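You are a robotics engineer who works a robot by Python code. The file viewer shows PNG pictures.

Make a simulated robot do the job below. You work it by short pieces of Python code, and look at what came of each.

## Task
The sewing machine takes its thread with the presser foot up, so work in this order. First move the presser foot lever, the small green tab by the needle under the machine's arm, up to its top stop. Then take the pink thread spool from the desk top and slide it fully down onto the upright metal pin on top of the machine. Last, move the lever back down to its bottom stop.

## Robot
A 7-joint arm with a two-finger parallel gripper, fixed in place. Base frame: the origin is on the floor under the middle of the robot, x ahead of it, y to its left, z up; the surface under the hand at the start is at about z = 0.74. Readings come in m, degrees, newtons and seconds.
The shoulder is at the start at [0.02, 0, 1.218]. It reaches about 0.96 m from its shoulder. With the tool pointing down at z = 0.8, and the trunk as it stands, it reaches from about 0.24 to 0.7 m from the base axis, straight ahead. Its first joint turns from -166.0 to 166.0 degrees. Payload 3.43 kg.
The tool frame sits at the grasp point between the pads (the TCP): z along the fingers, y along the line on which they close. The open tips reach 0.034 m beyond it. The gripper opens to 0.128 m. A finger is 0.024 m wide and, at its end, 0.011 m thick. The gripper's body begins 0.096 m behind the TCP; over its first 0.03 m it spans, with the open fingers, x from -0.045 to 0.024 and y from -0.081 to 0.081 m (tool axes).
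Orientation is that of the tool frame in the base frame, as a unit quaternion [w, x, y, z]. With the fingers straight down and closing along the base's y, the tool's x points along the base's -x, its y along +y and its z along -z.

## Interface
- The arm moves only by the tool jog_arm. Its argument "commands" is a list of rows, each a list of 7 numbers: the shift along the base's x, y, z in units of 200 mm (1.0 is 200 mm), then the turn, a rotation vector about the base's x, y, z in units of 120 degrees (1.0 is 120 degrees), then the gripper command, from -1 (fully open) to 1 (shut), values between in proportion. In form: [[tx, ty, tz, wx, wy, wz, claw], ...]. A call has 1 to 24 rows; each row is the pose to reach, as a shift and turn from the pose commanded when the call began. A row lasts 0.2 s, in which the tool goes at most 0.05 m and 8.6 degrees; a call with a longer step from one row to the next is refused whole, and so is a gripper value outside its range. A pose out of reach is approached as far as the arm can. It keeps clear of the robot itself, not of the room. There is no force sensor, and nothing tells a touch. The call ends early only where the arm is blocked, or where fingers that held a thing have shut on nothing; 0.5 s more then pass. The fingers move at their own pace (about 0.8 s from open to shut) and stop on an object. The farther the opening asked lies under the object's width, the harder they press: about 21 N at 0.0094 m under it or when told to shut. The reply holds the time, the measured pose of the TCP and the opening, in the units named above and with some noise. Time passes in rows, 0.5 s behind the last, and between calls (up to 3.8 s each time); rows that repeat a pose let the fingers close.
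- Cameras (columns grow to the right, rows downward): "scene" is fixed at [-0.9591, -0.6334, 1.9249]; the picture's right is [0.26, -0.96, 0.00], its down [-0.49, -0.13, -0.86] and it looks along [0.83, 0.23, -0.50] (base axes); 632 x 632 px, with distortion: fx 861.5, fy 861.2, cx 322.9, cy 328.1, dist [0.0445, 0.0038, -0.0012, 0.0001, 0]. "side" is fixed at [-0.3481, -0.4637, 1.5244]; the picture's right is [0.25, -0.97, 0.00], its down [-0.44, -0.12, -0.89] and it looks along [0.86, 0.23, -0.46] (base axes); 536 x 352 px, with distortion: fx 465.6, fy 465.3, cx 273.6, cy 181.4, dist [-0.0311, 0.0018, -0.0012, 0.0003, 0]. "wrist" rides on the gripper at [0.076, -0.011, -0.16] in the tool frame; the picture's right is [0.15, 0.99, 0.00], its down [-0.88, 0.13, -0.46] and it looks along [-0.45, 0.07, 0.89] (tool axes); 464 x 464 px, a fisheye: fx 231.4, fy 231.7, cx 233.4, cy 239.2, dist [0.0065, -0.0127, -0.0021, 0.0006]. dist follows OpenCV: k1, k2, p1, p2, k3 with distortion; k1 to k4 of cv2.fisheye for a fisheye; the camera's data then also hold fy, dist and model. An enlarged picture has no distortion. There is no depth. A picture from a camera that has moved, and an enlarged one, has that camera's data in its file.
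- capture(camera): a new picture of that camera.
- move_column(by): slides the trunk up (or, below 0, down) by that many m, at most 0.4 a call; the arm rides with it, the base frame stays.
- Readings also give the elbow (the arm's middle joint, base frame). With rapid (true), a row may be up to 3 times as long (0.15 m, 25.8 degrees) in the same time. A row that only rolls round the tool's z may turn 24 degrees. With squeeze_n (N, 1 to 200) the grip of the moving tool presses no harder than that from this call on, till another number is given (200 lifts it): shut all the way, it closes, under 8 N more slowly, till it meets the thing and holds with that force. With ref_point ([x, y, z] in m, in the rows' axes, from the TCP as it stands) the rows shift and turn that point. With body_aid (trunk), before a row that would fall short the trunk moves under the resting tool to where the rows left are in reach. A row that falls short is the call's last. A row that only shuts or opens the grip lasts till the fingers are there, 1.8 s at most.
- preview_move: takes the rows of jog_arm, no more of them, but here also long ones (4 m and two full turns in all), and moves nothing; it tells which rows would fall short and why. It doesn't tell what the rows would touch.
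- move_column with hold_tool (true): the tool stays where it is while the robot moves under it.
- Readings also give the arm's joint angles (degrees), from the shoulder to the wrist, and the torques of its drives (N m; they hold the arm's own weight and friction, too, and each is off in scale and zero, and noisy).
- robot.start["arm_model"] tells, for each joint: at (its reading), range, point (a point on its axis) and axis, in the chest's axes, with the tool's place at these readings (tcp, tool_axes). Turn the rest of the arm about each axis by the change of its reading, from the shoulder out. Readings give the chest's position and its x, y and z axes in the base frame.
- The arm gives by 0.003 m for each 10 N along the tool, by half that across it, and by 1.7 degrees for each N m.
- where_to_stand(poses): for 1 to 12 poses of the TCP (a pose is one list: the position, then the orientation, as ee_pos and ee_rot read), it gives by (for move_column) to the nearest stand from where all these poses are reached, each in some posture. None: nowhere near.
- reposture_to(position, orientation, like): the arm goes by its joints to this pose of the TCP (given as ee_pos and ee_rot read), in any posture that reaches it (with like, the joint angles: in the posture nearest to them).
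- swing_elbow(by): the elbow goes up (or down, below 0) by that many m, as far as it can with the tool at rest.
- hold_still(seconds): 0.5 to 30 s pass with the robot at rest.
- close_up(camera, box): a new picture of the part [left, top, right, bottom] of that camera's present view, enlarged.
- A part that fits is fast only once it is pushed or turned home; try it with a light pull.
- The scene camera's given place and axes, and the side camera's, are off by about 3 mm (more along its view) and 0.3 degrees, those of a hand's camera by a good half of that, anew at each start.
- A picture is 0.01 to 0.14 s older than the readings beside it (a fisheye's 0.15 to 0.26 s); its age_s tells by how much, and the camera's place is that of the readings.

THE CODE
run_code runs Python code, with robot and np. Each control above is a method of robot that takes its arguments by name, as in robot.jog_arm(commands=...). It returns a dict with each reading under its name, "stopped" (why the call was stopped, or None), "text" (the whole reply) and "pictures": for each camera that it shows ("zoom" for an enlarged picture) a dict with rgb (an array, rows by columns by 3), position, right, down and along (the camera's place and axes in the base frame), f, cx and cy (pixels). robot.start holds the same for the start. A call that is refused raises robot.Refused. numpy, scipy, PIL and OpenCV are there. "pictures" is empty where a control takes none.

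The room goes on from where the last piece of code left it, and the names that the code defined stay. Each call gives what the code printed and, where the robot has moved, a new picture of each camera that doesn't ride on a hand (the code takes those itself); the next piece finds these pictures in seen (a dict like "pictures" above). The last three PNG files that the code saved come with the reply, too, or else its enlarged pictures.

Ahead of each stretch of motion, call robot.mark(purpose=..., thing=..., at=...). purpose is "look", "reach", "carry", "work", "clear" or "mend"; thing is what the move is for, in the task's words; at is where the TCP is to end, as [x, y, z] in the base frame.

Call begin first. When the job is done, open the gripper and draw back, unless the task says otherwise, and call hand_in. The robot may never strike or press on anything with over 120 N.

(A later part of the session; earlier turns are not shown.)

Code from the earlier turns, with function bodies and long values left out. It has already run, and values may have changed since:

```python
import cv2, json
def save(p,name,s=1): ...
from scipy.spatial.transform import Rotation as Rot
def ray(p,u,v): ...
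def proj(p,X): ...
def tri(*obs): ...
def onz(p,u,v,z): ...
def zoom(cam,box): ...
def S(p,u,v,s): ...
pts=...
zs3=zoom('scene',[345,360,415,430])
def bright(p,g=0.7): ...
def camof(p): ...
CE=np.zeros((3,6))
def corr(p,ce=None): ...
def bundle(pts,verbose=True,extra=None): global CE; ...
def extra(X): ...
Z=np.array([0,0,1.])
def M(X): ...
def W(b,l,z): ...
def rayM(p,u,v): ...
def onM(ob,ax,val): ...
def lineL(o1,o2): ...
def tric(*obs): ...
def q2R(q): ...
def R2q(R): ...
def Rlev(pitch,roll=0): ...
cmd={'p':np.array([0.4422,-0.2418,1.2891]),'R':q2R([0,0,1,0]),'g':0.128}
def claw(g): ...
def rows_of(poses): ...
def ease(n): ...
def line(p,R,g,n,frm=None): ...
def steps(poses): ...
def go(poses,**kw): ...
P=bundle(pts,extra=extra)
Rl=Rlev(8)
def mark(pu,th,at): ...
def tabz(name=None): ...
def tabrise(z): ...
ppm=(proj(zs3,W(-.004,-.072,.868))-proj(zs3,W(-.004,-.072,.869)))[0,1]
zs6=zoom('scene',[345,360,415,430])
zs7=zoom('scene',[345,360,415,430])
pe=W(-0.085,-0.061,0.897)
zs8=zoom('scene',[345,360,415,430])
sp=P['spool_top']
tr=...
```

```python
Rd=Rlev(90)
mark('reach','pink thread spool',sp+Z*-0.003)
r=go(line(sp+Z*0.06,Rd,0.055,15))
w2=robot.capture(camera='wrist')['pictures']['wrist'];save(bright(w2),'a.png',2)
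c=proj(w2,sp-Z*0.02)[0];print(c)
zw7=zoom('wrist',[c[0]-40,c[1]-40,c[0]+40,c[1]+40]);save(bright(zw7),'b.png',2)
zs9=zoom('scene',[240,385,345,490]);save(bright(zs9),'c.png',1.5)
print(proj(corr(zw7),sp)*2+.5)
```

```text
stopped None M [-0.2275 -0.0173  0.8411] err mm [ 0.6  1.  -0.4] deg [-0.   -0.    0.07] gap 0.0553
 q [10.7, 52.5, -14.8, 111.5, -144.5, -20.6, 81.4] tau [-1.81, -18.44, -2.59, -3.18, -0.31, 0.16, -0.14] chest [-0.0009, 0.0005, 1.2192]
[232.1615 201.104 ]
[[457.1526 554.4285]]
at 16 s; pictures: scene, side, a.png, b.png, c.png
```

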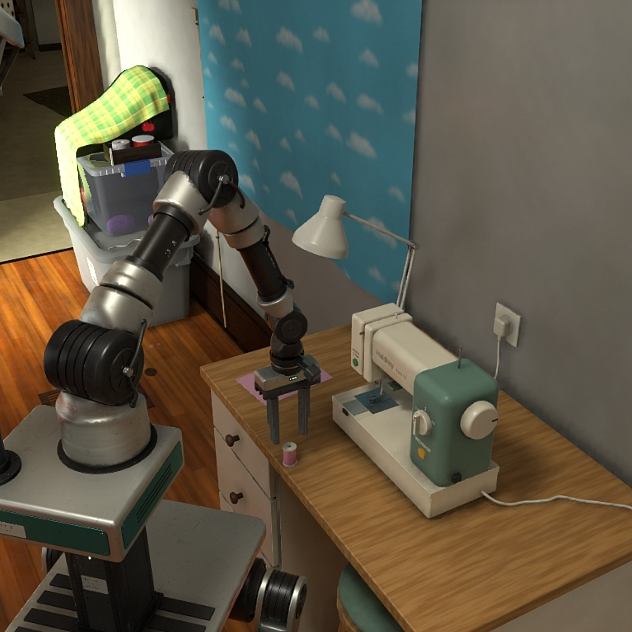

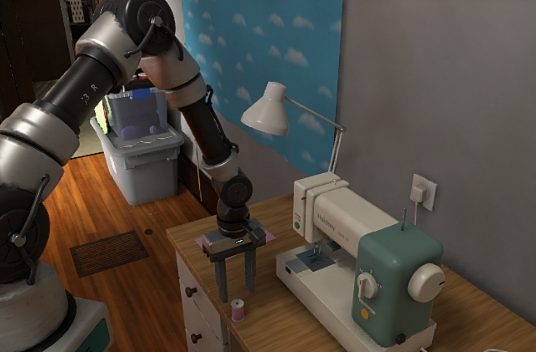

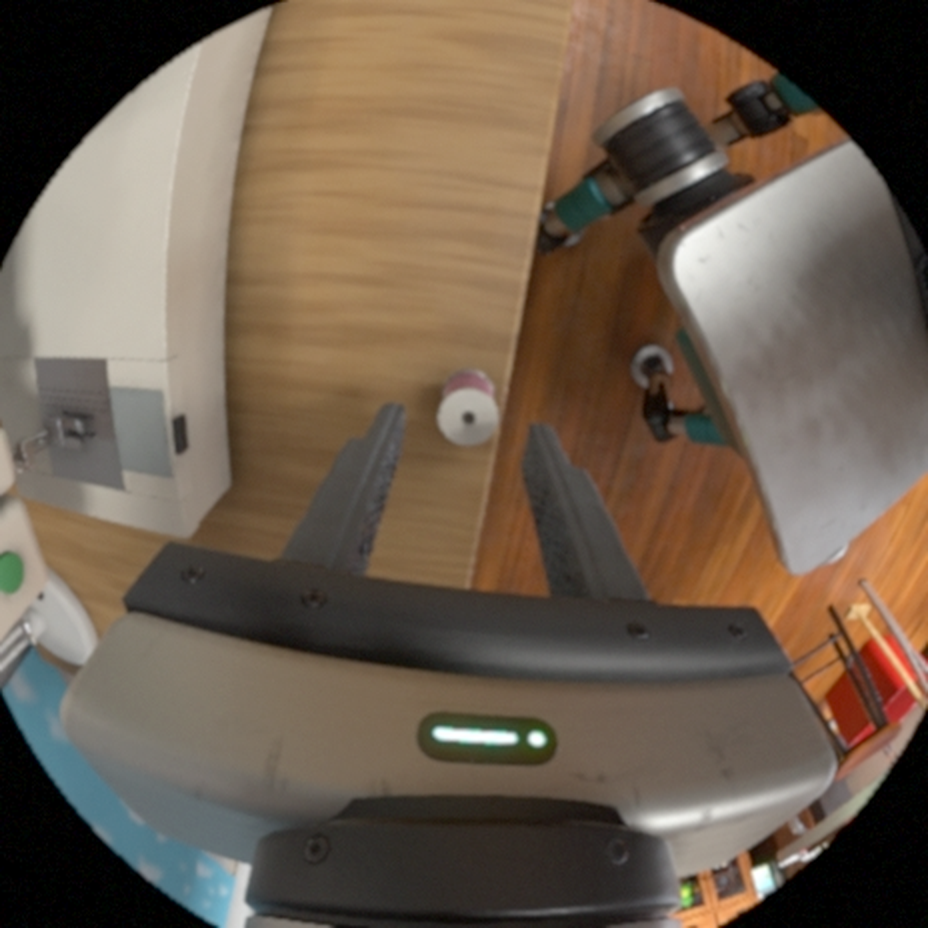

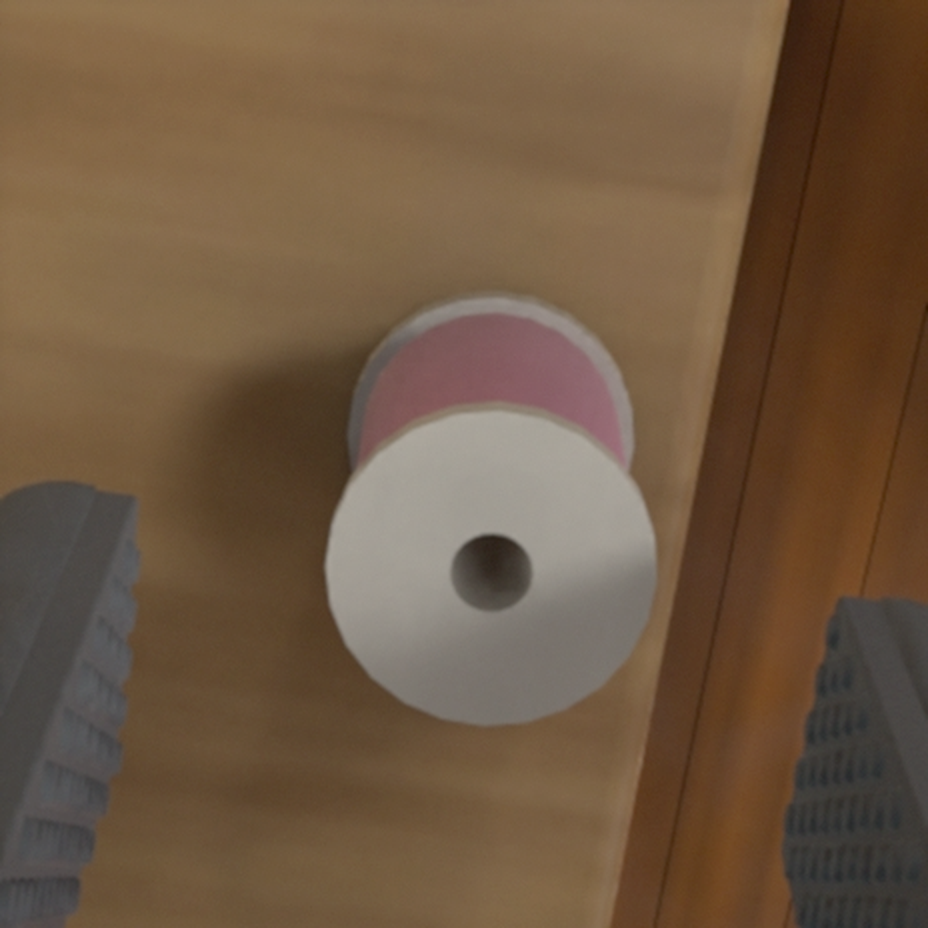

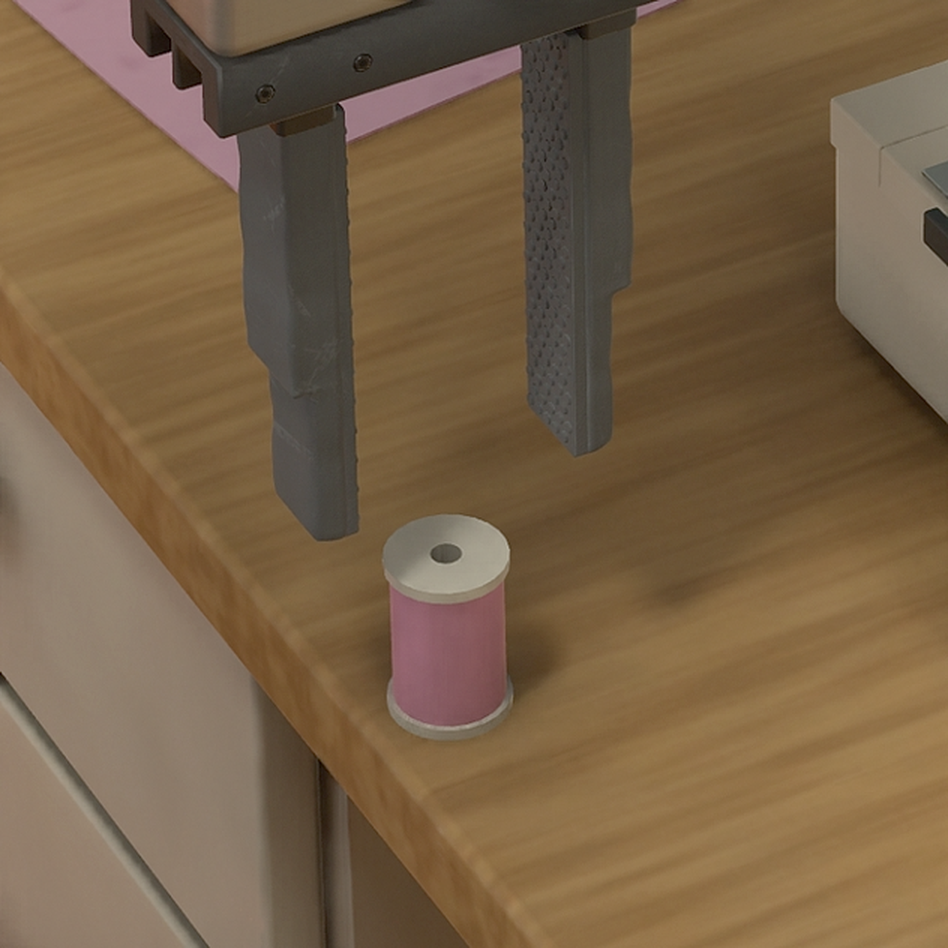

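```python
ws=[robot.capture(camera='wrist') for i in range(6)]
for x in ws:
    w=x['pictures']['wrist'];print(w['position'],w['along'],x.get('ee_pos'),x.get('time'))
print(zw7['position'],zw7['along'])
pts['spool_top'].append(S(zw7,491.5,572.5,2))
zw8=zoom('wrist',[10,160,120,270]);save(bright(zw8),'a.png',2)
print(onz(corr(zw7),*S(zw7,491.5,572.5,2)[1:],sp[2]),onz(zw7,*S(zw7,491.5,572.5,2)[1:],sp[2]),sp)
for a,b in [((325,567),(657,567)),((451,572),(532,572))]:
    print(np.linalg.norm(onz(zw7,*S(zw7,*a,2)[1:],sp[2])-onz(zw7,*S(zw7,*b,2)[1:],sp[2])))
f1=tric(S(zw7,136,496,2),S(zs9,578,457,1.5));f2=tric(S(zw7,840,598,2),S(zs9,359,531,1.5))
print(M(f1[0]),f1[1],M(f2[0]),f2[1],M(tric(S(zw7,491.5,572.5,2),S(zs9,446,553.5,1.5))[0]))
```

```text
[ 0.3793 -0.2352  1.0006] [ 0.2709  0.367  -0.8898] None None
[ 0.3793 -0.2352  1.0006] [ 0.2709  0.367  -0.8898] None None
[ 0.3793 -0.2352  1.0006] [ 0.2709  0.367  -0.8898] None None
[ 0.3793 -0.2352  1.0006] [ 0.2709  0.367  -0.8898] None None
[ 0.3793 -0.2352  1.0006] [ 0.2709  0.367  -0.8898] None None
[ 0.3793 -0.2352  1.0006] [ 0.2709  0.367  -0.8898] None None
[ 0.3793 -0.2352  1.0006] [ 0.2709  0.367  -0.8898]
[ 0.4242 -0.1712  0.7815] [ 0.425  -0.1715  0.7815] [ 0.4256 -0.1745  0.7815]
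0.029919090368617184
0.007306395416419734
[-0.199  -0.0291  0.8067] [0.0014, 0.0014] [-0.2562 -0.0291  0.8073] [0.0012, 0.0012] [-0.2292 -0.0188  0.7832]
at 16 s; pictures: a.png
```

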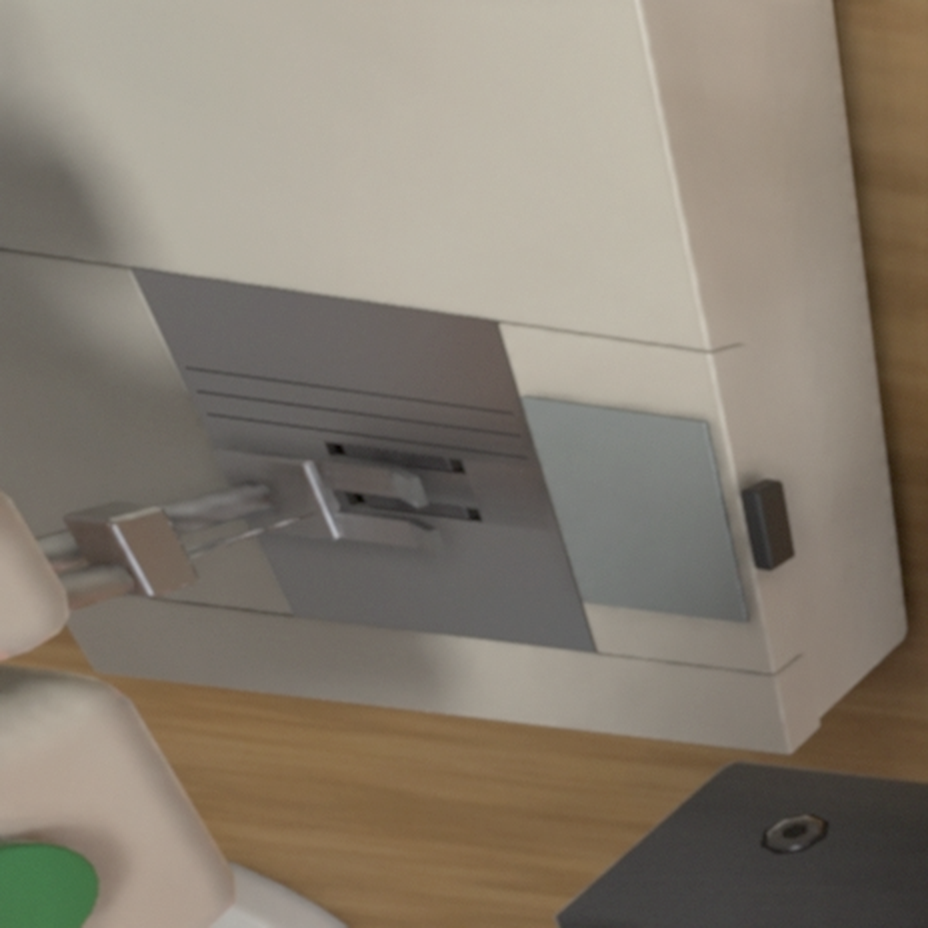

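```python
for k,uv in {'pl_FR':(498,322),'pl_FL':(597,652),'pl_BR':(132,268),'cov_FR':(706,422),'cov_BR':(522,397),'seam':(710,351),'l3b':(186,368),'l1b':(207,414),'l3f':(514,413),'bed_FL':(790,753)}.items():
    pts[k].append(S(zw8,*uv,2))
pts.pop('cov_BL',None)
pts['f1']=[S(zw7,136,496,2),S(zs9,578,457,1.5)];pts['f2']=[S(zw7,840,598,2),S(zs9,359,531,1.5)]
P=bundle(pts,extra=extra,verbose=False)
print(np.c_[CE[:,:3]*1000,np.degrees(CE[:,3:])].round(2))
for k in ['spool_top','f1','f2','pin_top','pin_base','tab_c','cloth','pl_FR']: print(k,P[k],M(P[k]),tric(*pts[k])[1])
print(r['ee_pos'],cmd['p'])
# spool height from the scene picture
st=P['spool_top'];c=corr(zs9);d=c['position']-st;d[2]=0;d/=np.linalg.norm(d)
for h in (0,0.042,0.044,0.046): print(h,proj(c,st+d*0.015-Z*h)*1.5+.25)
print(proj(c,st)*1.5+.25)
zs10=zoom('scene',[430,325,490,385]);save(bright(zs10),'a.png',1.5)
zd10=zoom('side',[370,195,440,240]);save(bright(zd10),'b.png',2)
```

```text
[[-0.24 -1.73 -3.07 -0.1  -0.21  0.09]
 [-0.61 -1.12 -1.08 -0.15  0.1   0.13]
 [-0.07 -1.89 -5.05 -0.04  0.06  0.22]]
spool_top [ 0.4227 -0.1744  0.7832] [-0.2293 -0.0204  0.7832] [0.0002, 0.0001, 0.0003, 0.0005]
f1 [ 0.437  -0.203   0.8067] [-0.199  -0.0305  0.8067] [0.0, 0.0]
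f2 [ 0.3965 -0.1621  0.807 ] [-0.2566 -0.0303  0.807 ] [0.0, 0.0]
pin_top [ 0.4466 -0.513   1.0738] [ 0.0272 -0.2427  1.0738] [0.0006, 0.0007, 0.0004, 0.0004]
pin_base [ 0.4471 -0.5137  1.0258] [ 0.028  -0.2429  1.0258] [0.0007, 0.0007, 0.0]
tab_c [ 0.5592 -0.3712  0.873 ] [ 0.0064 -0.0628  0.873 ] [0.0001, 0.0002, 0.0003]
cloth [ 0.766  -0.179   0.7384] [0.0165 0.2192 0.7384] [0.0001, 0.0009, 0.0008]
pl_FR [ 0.5446 -0.3278  0.8108] [-0.0346 -0.0426  0.8108] [0.0004, 0.0001, 0.0001, 0.0005, 0.0001]
[0.4262, -0.1735, 0.8411] [ 0.4256 -0.1745  0.8415]
0 [[447.4418 593.2664]]
0.042 [[451.4653 733.5176]]
0.044 [[451.6546 740.1156]]
0.046 [[451.8437 746.7064]]
[[446.2965 553.3446]]
at 16 s; pictures: a.png, b.png
```

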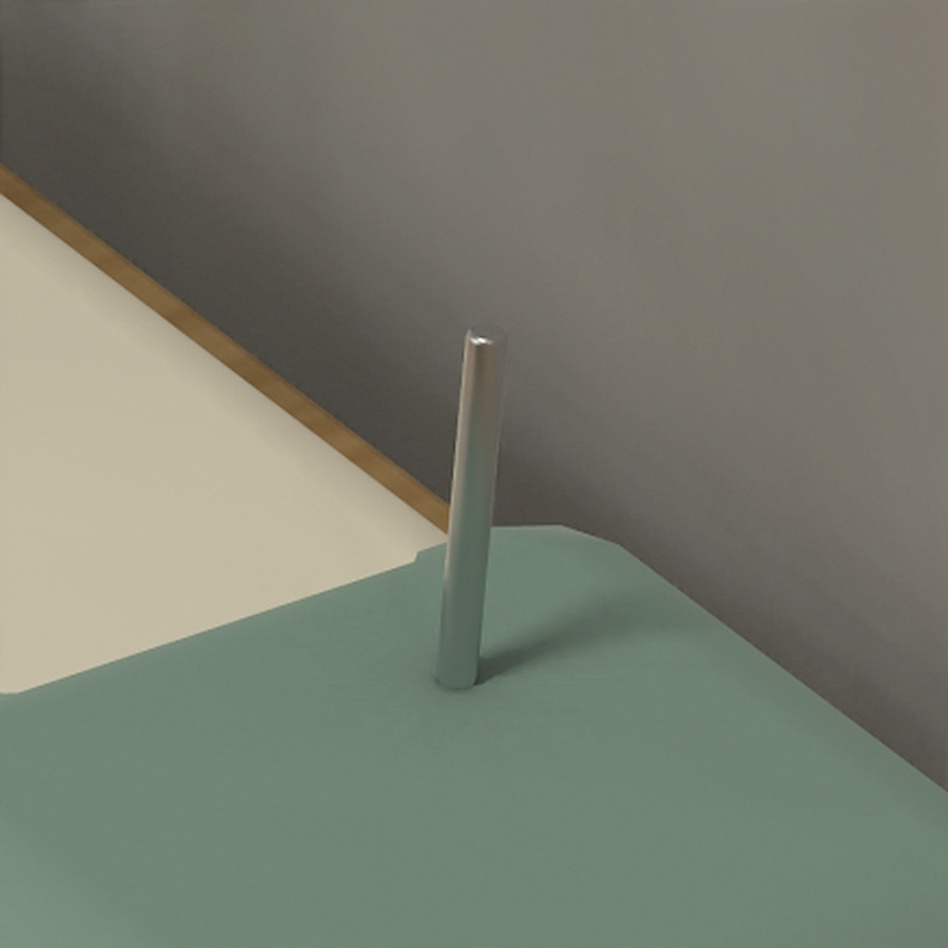

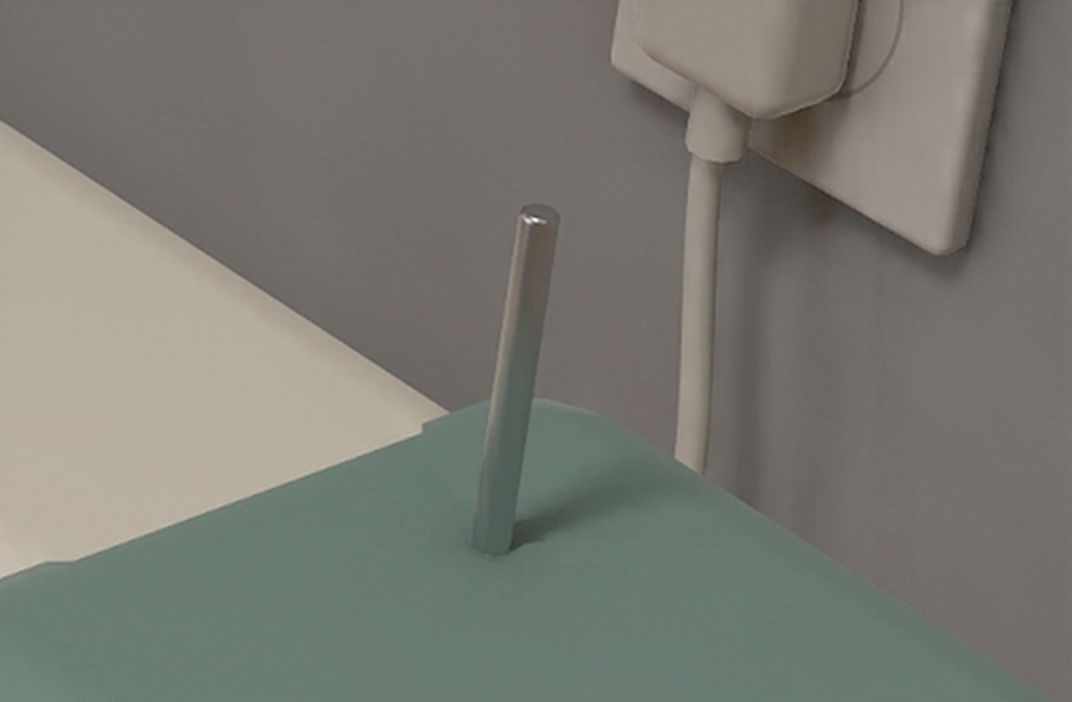

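```python
pg=W(-0.2288,-0.0200,0.780)
mark('reach','pink thread spool',pg)
tr=line(pg,Rd,0.044,6)
r=go(tr+[(pg,Rd,0.0),(pg,Rd,0.0)],squeeze_n=18)
def held(name='a.png'):
    z=zoom('wrist',[188,178,282,272]);save(bright(z),name,2);return z
zh1=held()
zs11=zoom('scene',[255,420,325,490]);save(bright(zs11),'b.png',1.5)
```

```text
stopped None M [-0.2288 -0.0196  0.7796] err mm [ 0.2  0.3 -0.4] deg [0.17 0.19 0.07] gap 0.0272
 q [12.8, 61.6, -12.3, 107.1, -137.6, -16.2, 75.0] tau [-2.25, -19.04, -2.55, -3.07, -0.24, 0.06, -0.16] chest [-0.0019, 0.0009, 1.2192]
at 19 s; pictures: scene, side, a.png, b.png
```

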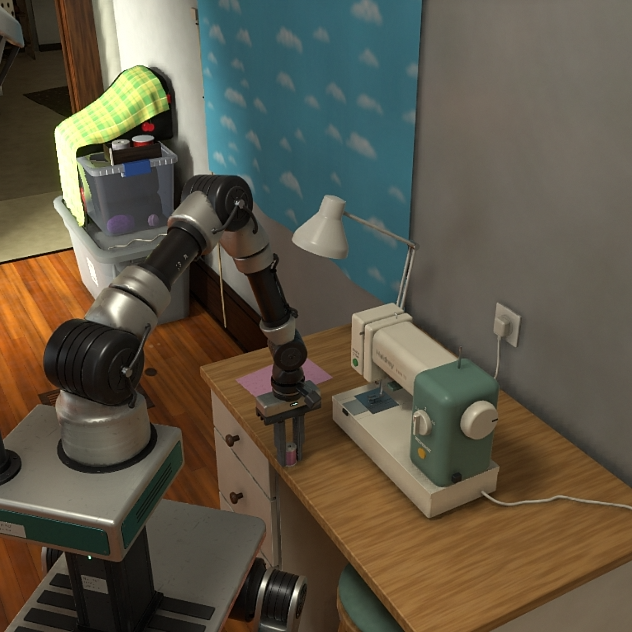

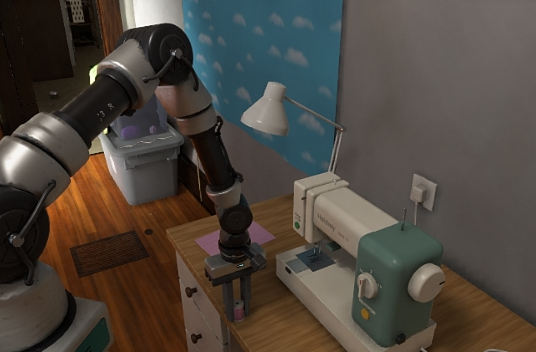

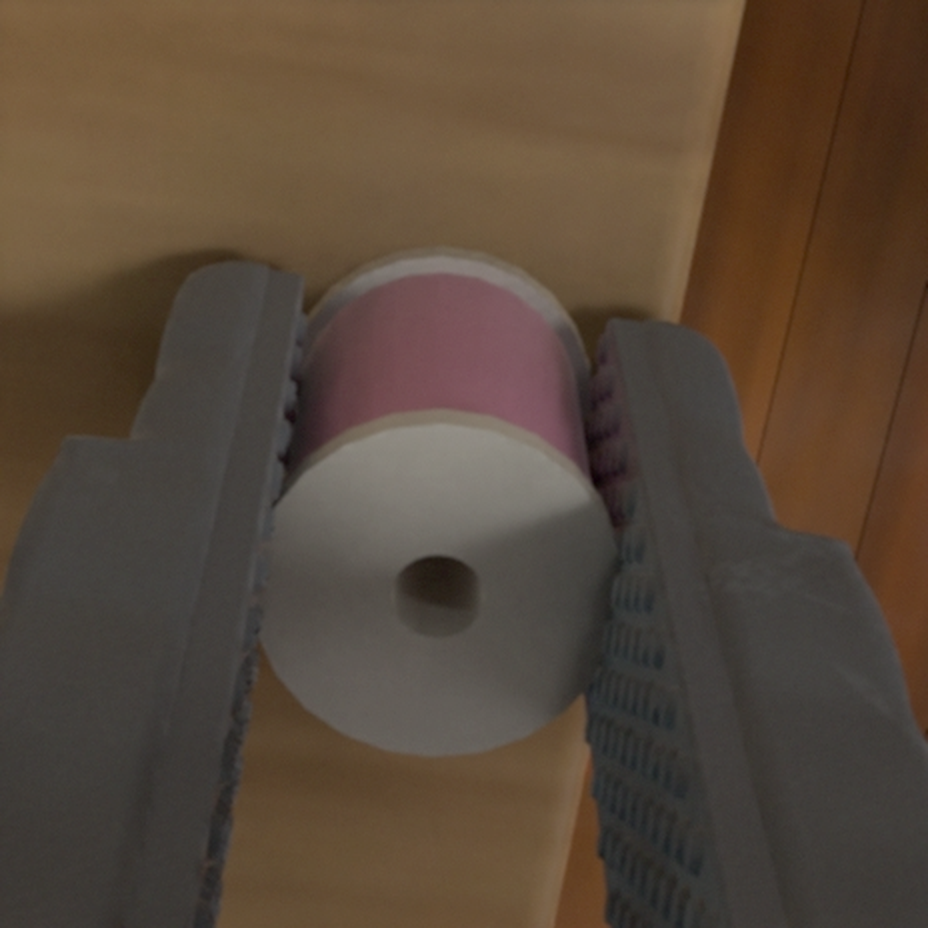

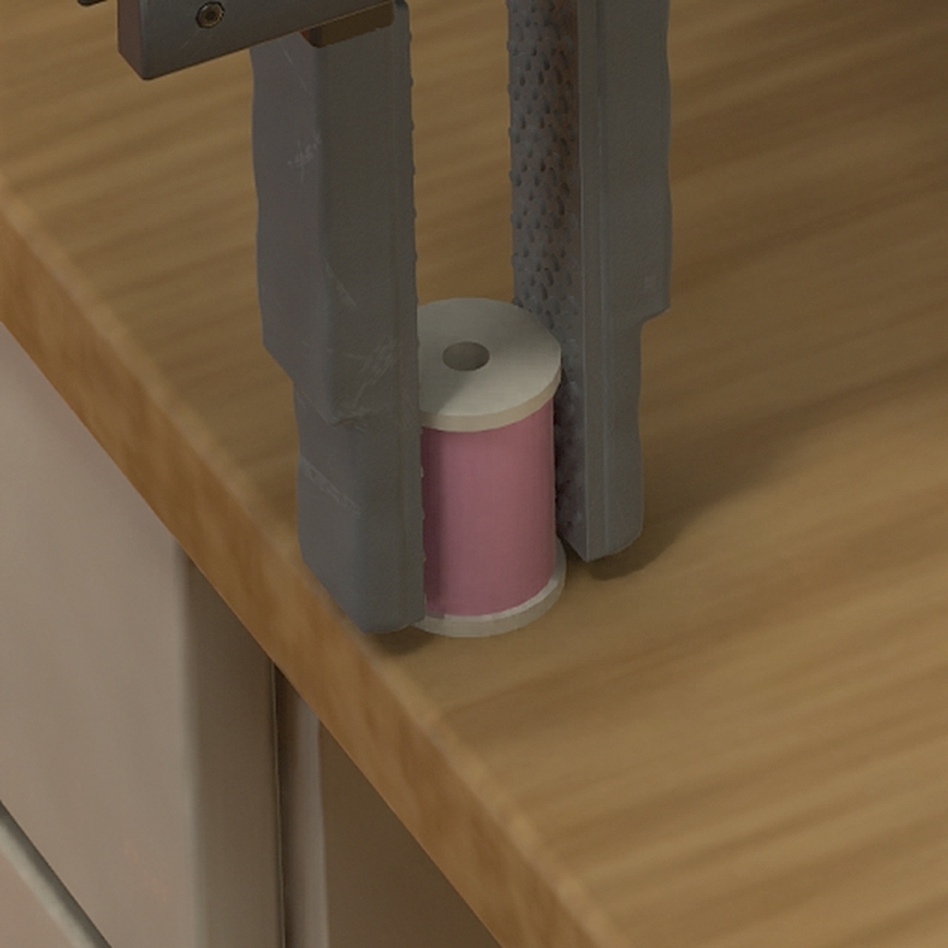

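```python
def bez(ctrl,R,g,n,R0=None,g0=None):
    from math import comb
    C=np.array([cmd['p']]+list(ctrl));k=len(C)-1
    t=np.linspace(0,1,400)[:,None]
    X=sum(comb(k,i)*t**i*(1-t)**(k-i)*C[i] for i in range(k+1))
    s=np.r_[0,np.cumsum(np.linalg.norm(np.diff(X,axis=0),axis=1))];s/=s[-1]
    R0=cmd['R'];g0=cmd['g'];rv=(R*R0.inv()).as_rotvec()
    return [(np.array([np.interp(e,s,X[:,j]) for j in range(3)]),Rot.from_rotvec(rv*e)*R0,g0+(g-g0)*e) for e in ease(n)]
ph=W(0.028,-0.242,1.130)
tr=bez([W(-0.229,-0.02,1.02),W(-0.17,-0.07,1.16),ph],Rd,0.0,20)
print(steps(tr));print(np.array([M(t[0]) for t in tr]))
pv=robot.preview_move(commands=rows_of(tr+[(ph-Z*.03,Rd,0),(ph-Z*.065,Rd,0)]));print(pv['text'])
if 'every row is in reach' in pv['text']:
    mark('carry','pink thread spool',ph-Z*0.063)
    r=go(tr)
    zh2=held()
    zs12=zoom('scene',[425,305,495,375]);save(bright(zs12),'b.png',1.5)
    zd12=zoom('side',[355,160,460,230]);save(bright(zd12),'c.png',2)
```

```text
(np.float64(0.03979120318034689), np.float64(0.0))
[[-0.2288 -0.02    0.7904]
 [-0.2286 -0.0202  0.8067]
 [-0.228  -0.0207  0.8283]
 [-0.2267 -0.0218  0.8543]
 [-0.2243 -0.0239  0.8842]
 [-0.2204 -0.0273  0.9171]
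 [-0.2143 -0.0325  0.9521]
 [-0.2052 -0.0403  0.988 ]
 [-0.1923 -0.0514  1.0233]
 [-0.175  -0.0663  1.0559]
 [-0.1533 -0.0849  1.0835]
 [-0.1284 -0.1064  1.1047]
 [-0.102  -0.1293  1.1192]
 [-0.0757 -0.1521  1.1279]
 [-0.0507 -0.1737  1.1324]
 [-0.0281 -0.1933  1.134 ]
 [-0.0083 -0.2105  1.1337]
 [ 0.0079 -0.2245  1.1325]
 [ 0.0202 -0.2352  1.1311]
 [ 0.028  -0.242   1.13  ]]
every row is in reach
stopped None M [ 0.0275 -0.2425  1.1282] err mm [-0.7 -0.  -1.8] deg [0.11 0.04 0.07] gap 0.0272
 q [34.8, 60.8, -45.9, 43.0, -141.0, -86.8, 70.8] tau [-0.48, -24.38, -4.66, -6.07, -0.21, 0.15, -0.08] chest [0.001, -0.0, 1.218]
at 23 s; pictures: scene, side, a.png, b.png, c.png
```

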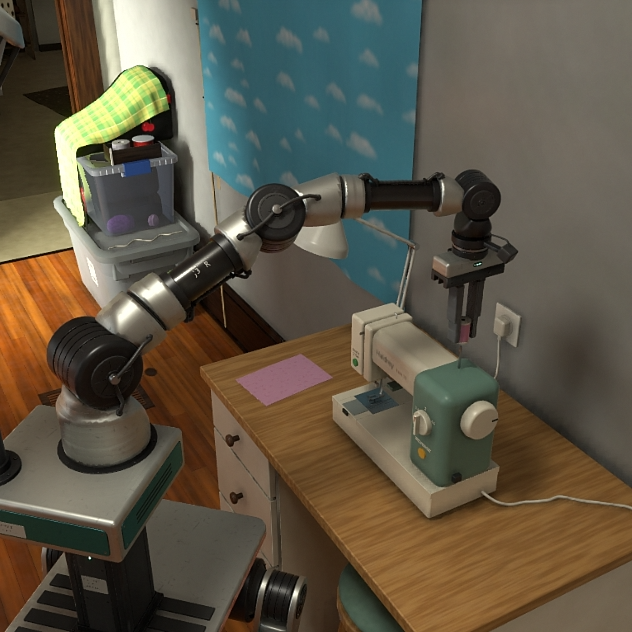

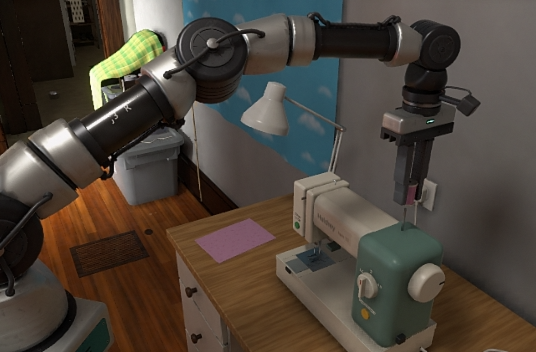

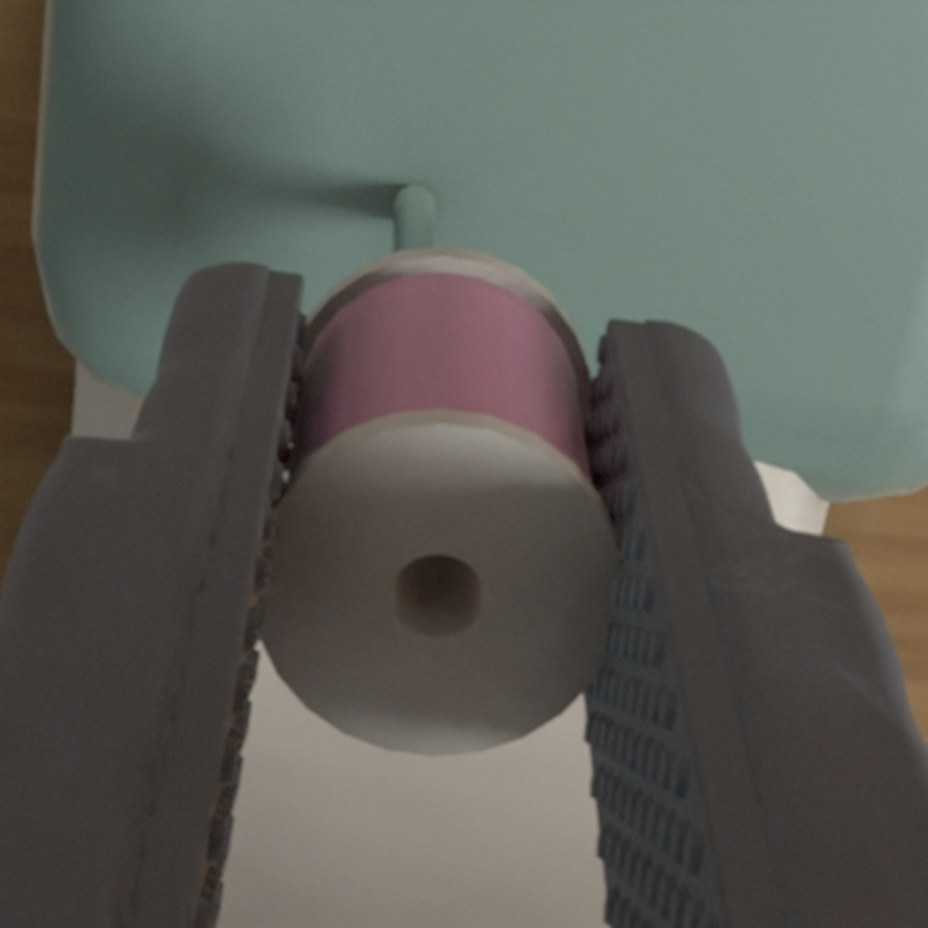

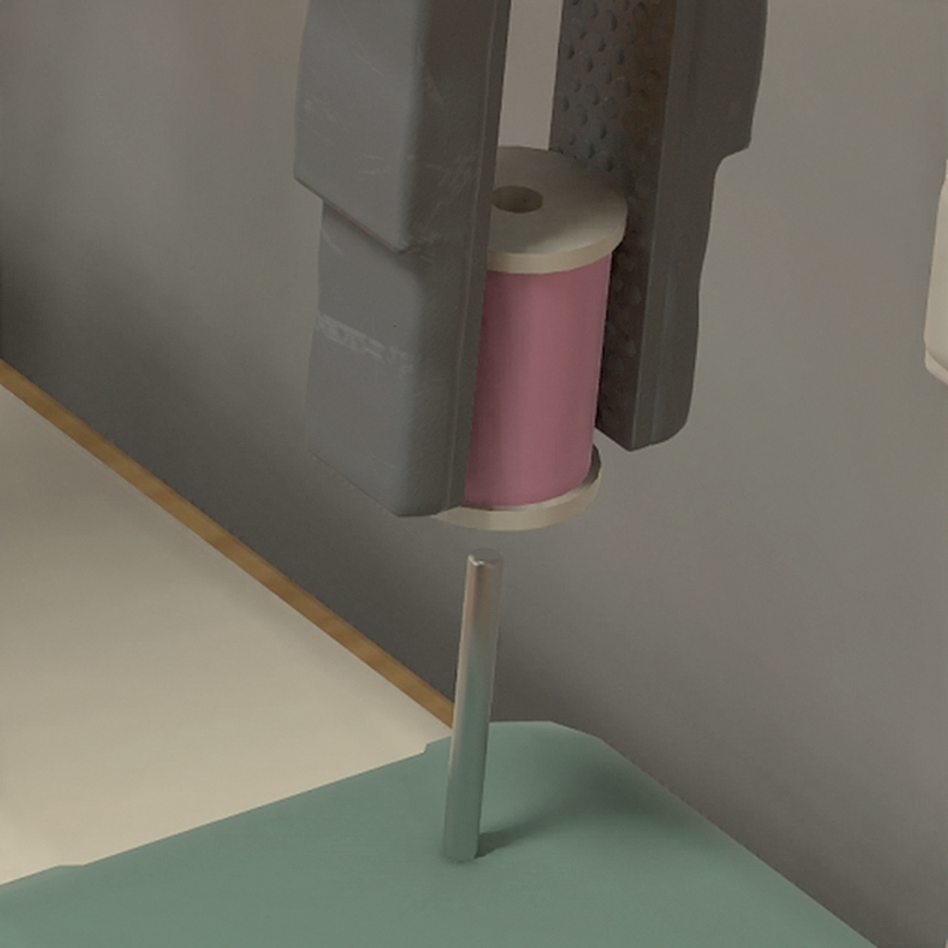

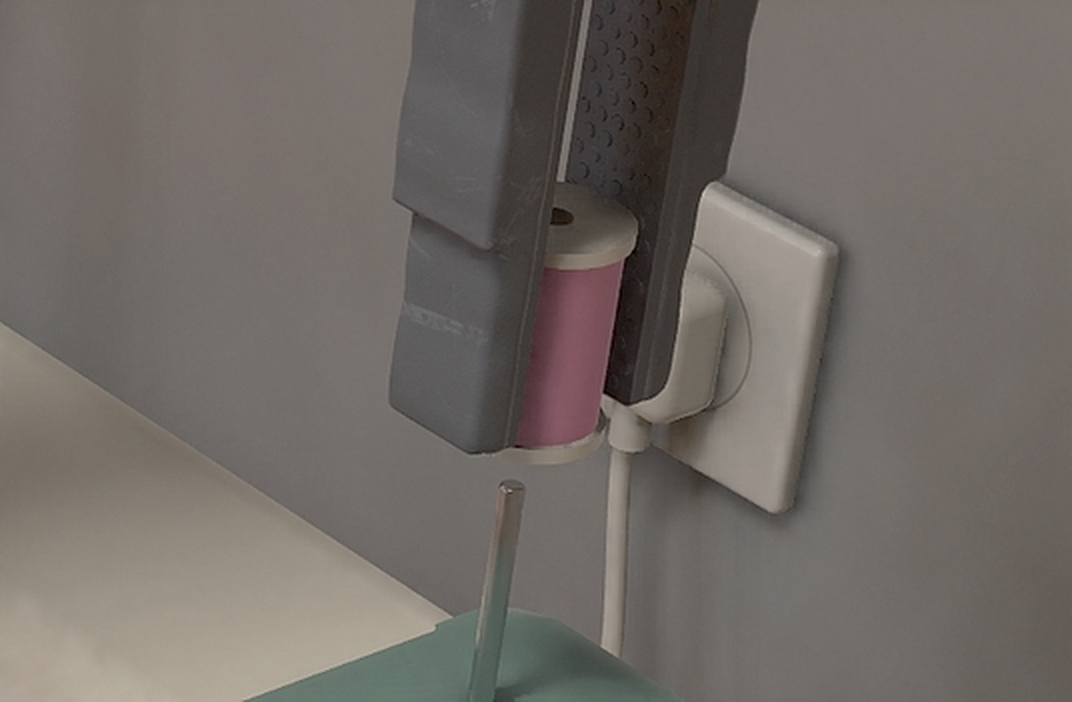

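```python
def horiz(*obs):
    A=[];b=[]
    for p,u,v in obs:
        o,d=ray(corr(p),u,v);n=np.array([-d[1],d[0]]);n/=np.linalg.norm(n);A.append(n);b.append(n@o[:2])
    A=np.array(A);x=np.linalg.lstsq(A,np.array(b),rcond=None)[0]
    zs=[]
    for p,u,v in obs:
        o,d=ray(corr(p),u,v);zs.append(o[2]+d[2]*np.linalg.norm(x-o[:2])/np.linalg.norm(d[:2]))
    return x,np.array(zs),(A@x-b)*1000
ob_s=[S(zh2,438,595.5,2),S(zs12,518.5,199,1.5)]
ob_p=[S(zh2,415,205,2),S(zs12,460,854,1.5)]
print(horiz(*ob_s),tric(*ob_s));print(horiz(*ob_p),tric(*ob_p))
print(horiz(S(zh2,415,240,2),S(zs12,485.5,557,1.5),S(zd12,512.5,486,2)))
def overlay(p,circles,name,s=2,crop=None):
    im=cv2.resize(bright(p),None,fx=s,fy=s,interpolation=cv2.INTER_CUBIC);c=corr(p)
    t=np.linspace(0,2*np.pi,48)
    for C,rad,col in circles:
        X=C+rad*np.c_[np.cos(t),np.sin(t),0*t]
        for u,v in ((proj(c,X)+.5)*s-.5)[::(1 if rad>.01 else 3)]: cv2.circle(im,(int(round(u*16)),int(round(v*16))),16,col,-1,cv2.LINE_AA,4)
    if crop is not None:
        u,v=((proj(c,crop)[0]+.5)*s).astype(int);im=im[max(0,v-500):v+500,max(0,u-400):u+400]
    save(im,name)
xs,zz,_=horiz(*ob_s);St=np.r_[xs,zz[1]]
xp,zp,_=horiz(*ob_p);Pb=np.r_[xp,zp[1]]
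def circ(St,Pb): return [(St,.015,(0,255,0)),(St,.00365,(0,255,0)),(St-Z*.044,.015,(255,255,0)),(Pb,.0025,(255,0,0)),(Pb+Z*.048,.0025,(255,0,0))]
overlay(zh2,circ(np.r_[xs,zz[0]],np.r_[xp,zp[0]]),'a.png',3,St-Z*.03);overlay(zs12,circ(St,Pb),'b.png',2,St-Z*.05);overlay(zd12,circ(St,Pb),'c.png',4,St-Z*.04)
print('offset',(Pb-St)*1000,(M(Pb)-M(St))*1000)
```

```text
(array([ 0.4463, -0.5132]), array([1.1347, 1.1312]), array([-0., -0.])) (array([ 0.4472, -0.5125,  1.1311]), [0.0007, 0.0007])
(array([ 0.4501, -0.5131]), array([1.0205, 1.0218]), array([0., 0.])) (array([ 0.4499, -0.5132,  1.0219]), [0.0002, 0.0002])
(array([ 0.4497, -0.5133]), array([1.0362, 1.0716, 1.072 ]), array([ 0.0709, -0.3912,  0.3459]))
offset [   3.8179    0.1451 -109.4668] [   2.5948    2.8043 -109.4668]
at 23 s; pictures: a.png, b.png, c.png
```

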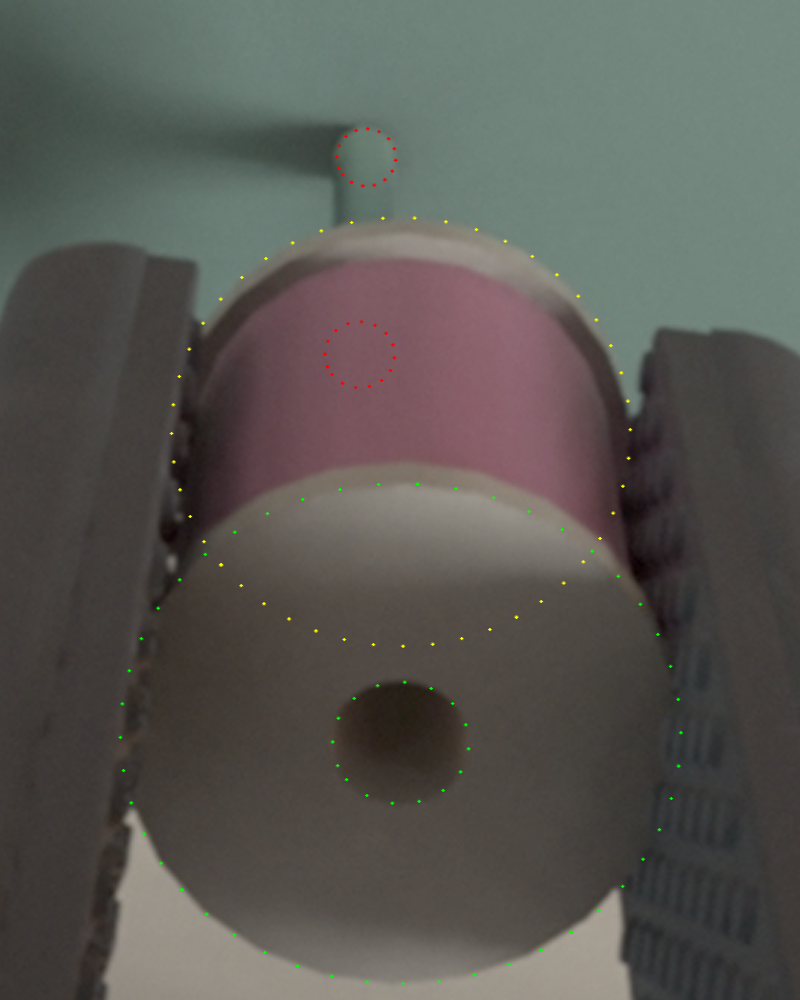

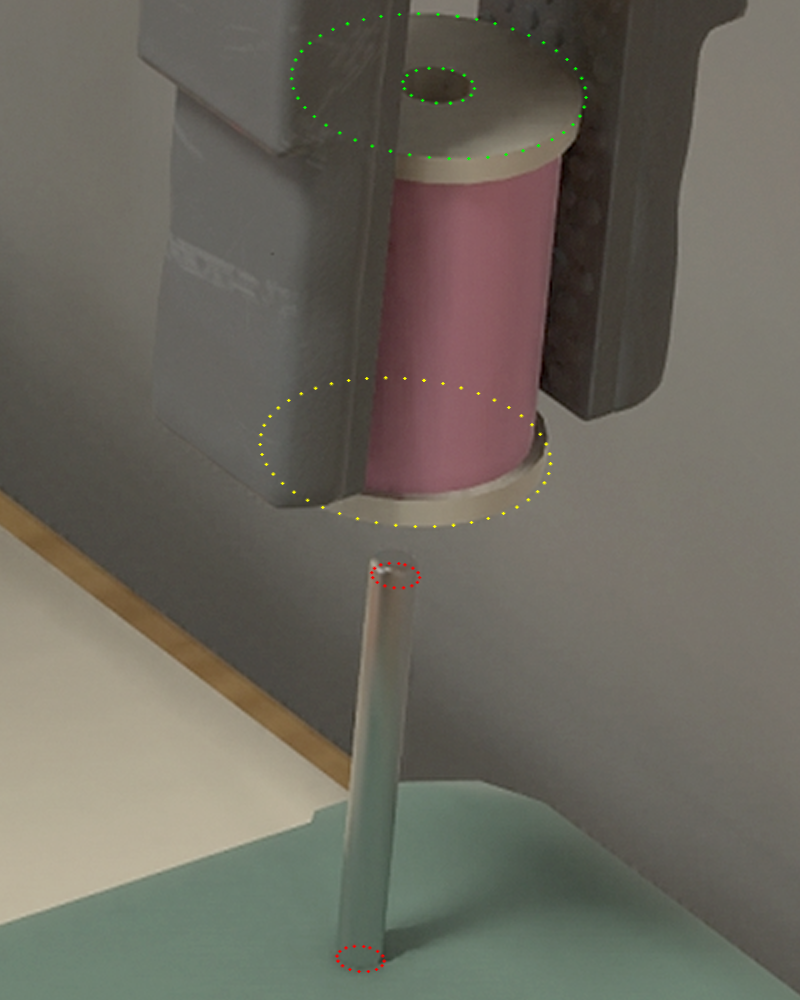

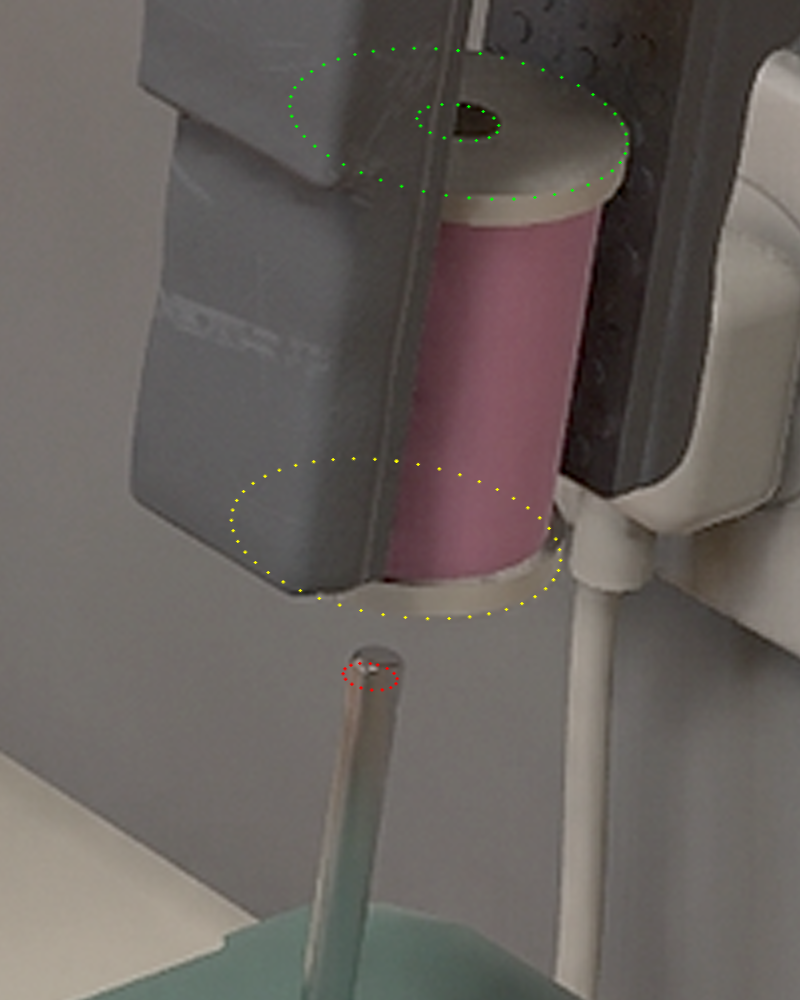

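```python
r=go(line(cmd['p']+np.array([0.0036,0.0001,-0.012]),Rd,0.0,3))
def views():
    return held(),zoom('scene',[425,305,495,375]),zoom('side',[360,175,455,237])
zh3,zs13,zd13=views()
save(bright(zs13),'b.png',1.5);save(bright(zd13),'c.png',2)
```

```text
stopped None M [ 0.0301 -0.24    1.1182] err mm [-0.7 -0.1  0.2] deg [0.06 0.15 0.07] gap 0.0272
 q [34.6, 61.7, -45.8, 43.0, -140.7, -85.9, 71.0] tau [-1.5, -23.76, -5.02, -6.27, -0.12, 0.23, -0.09] chest [0.0011, -0.0002, 1.218]
at 24 s; pictures: scene, side, a.png, b.png, c.png
```

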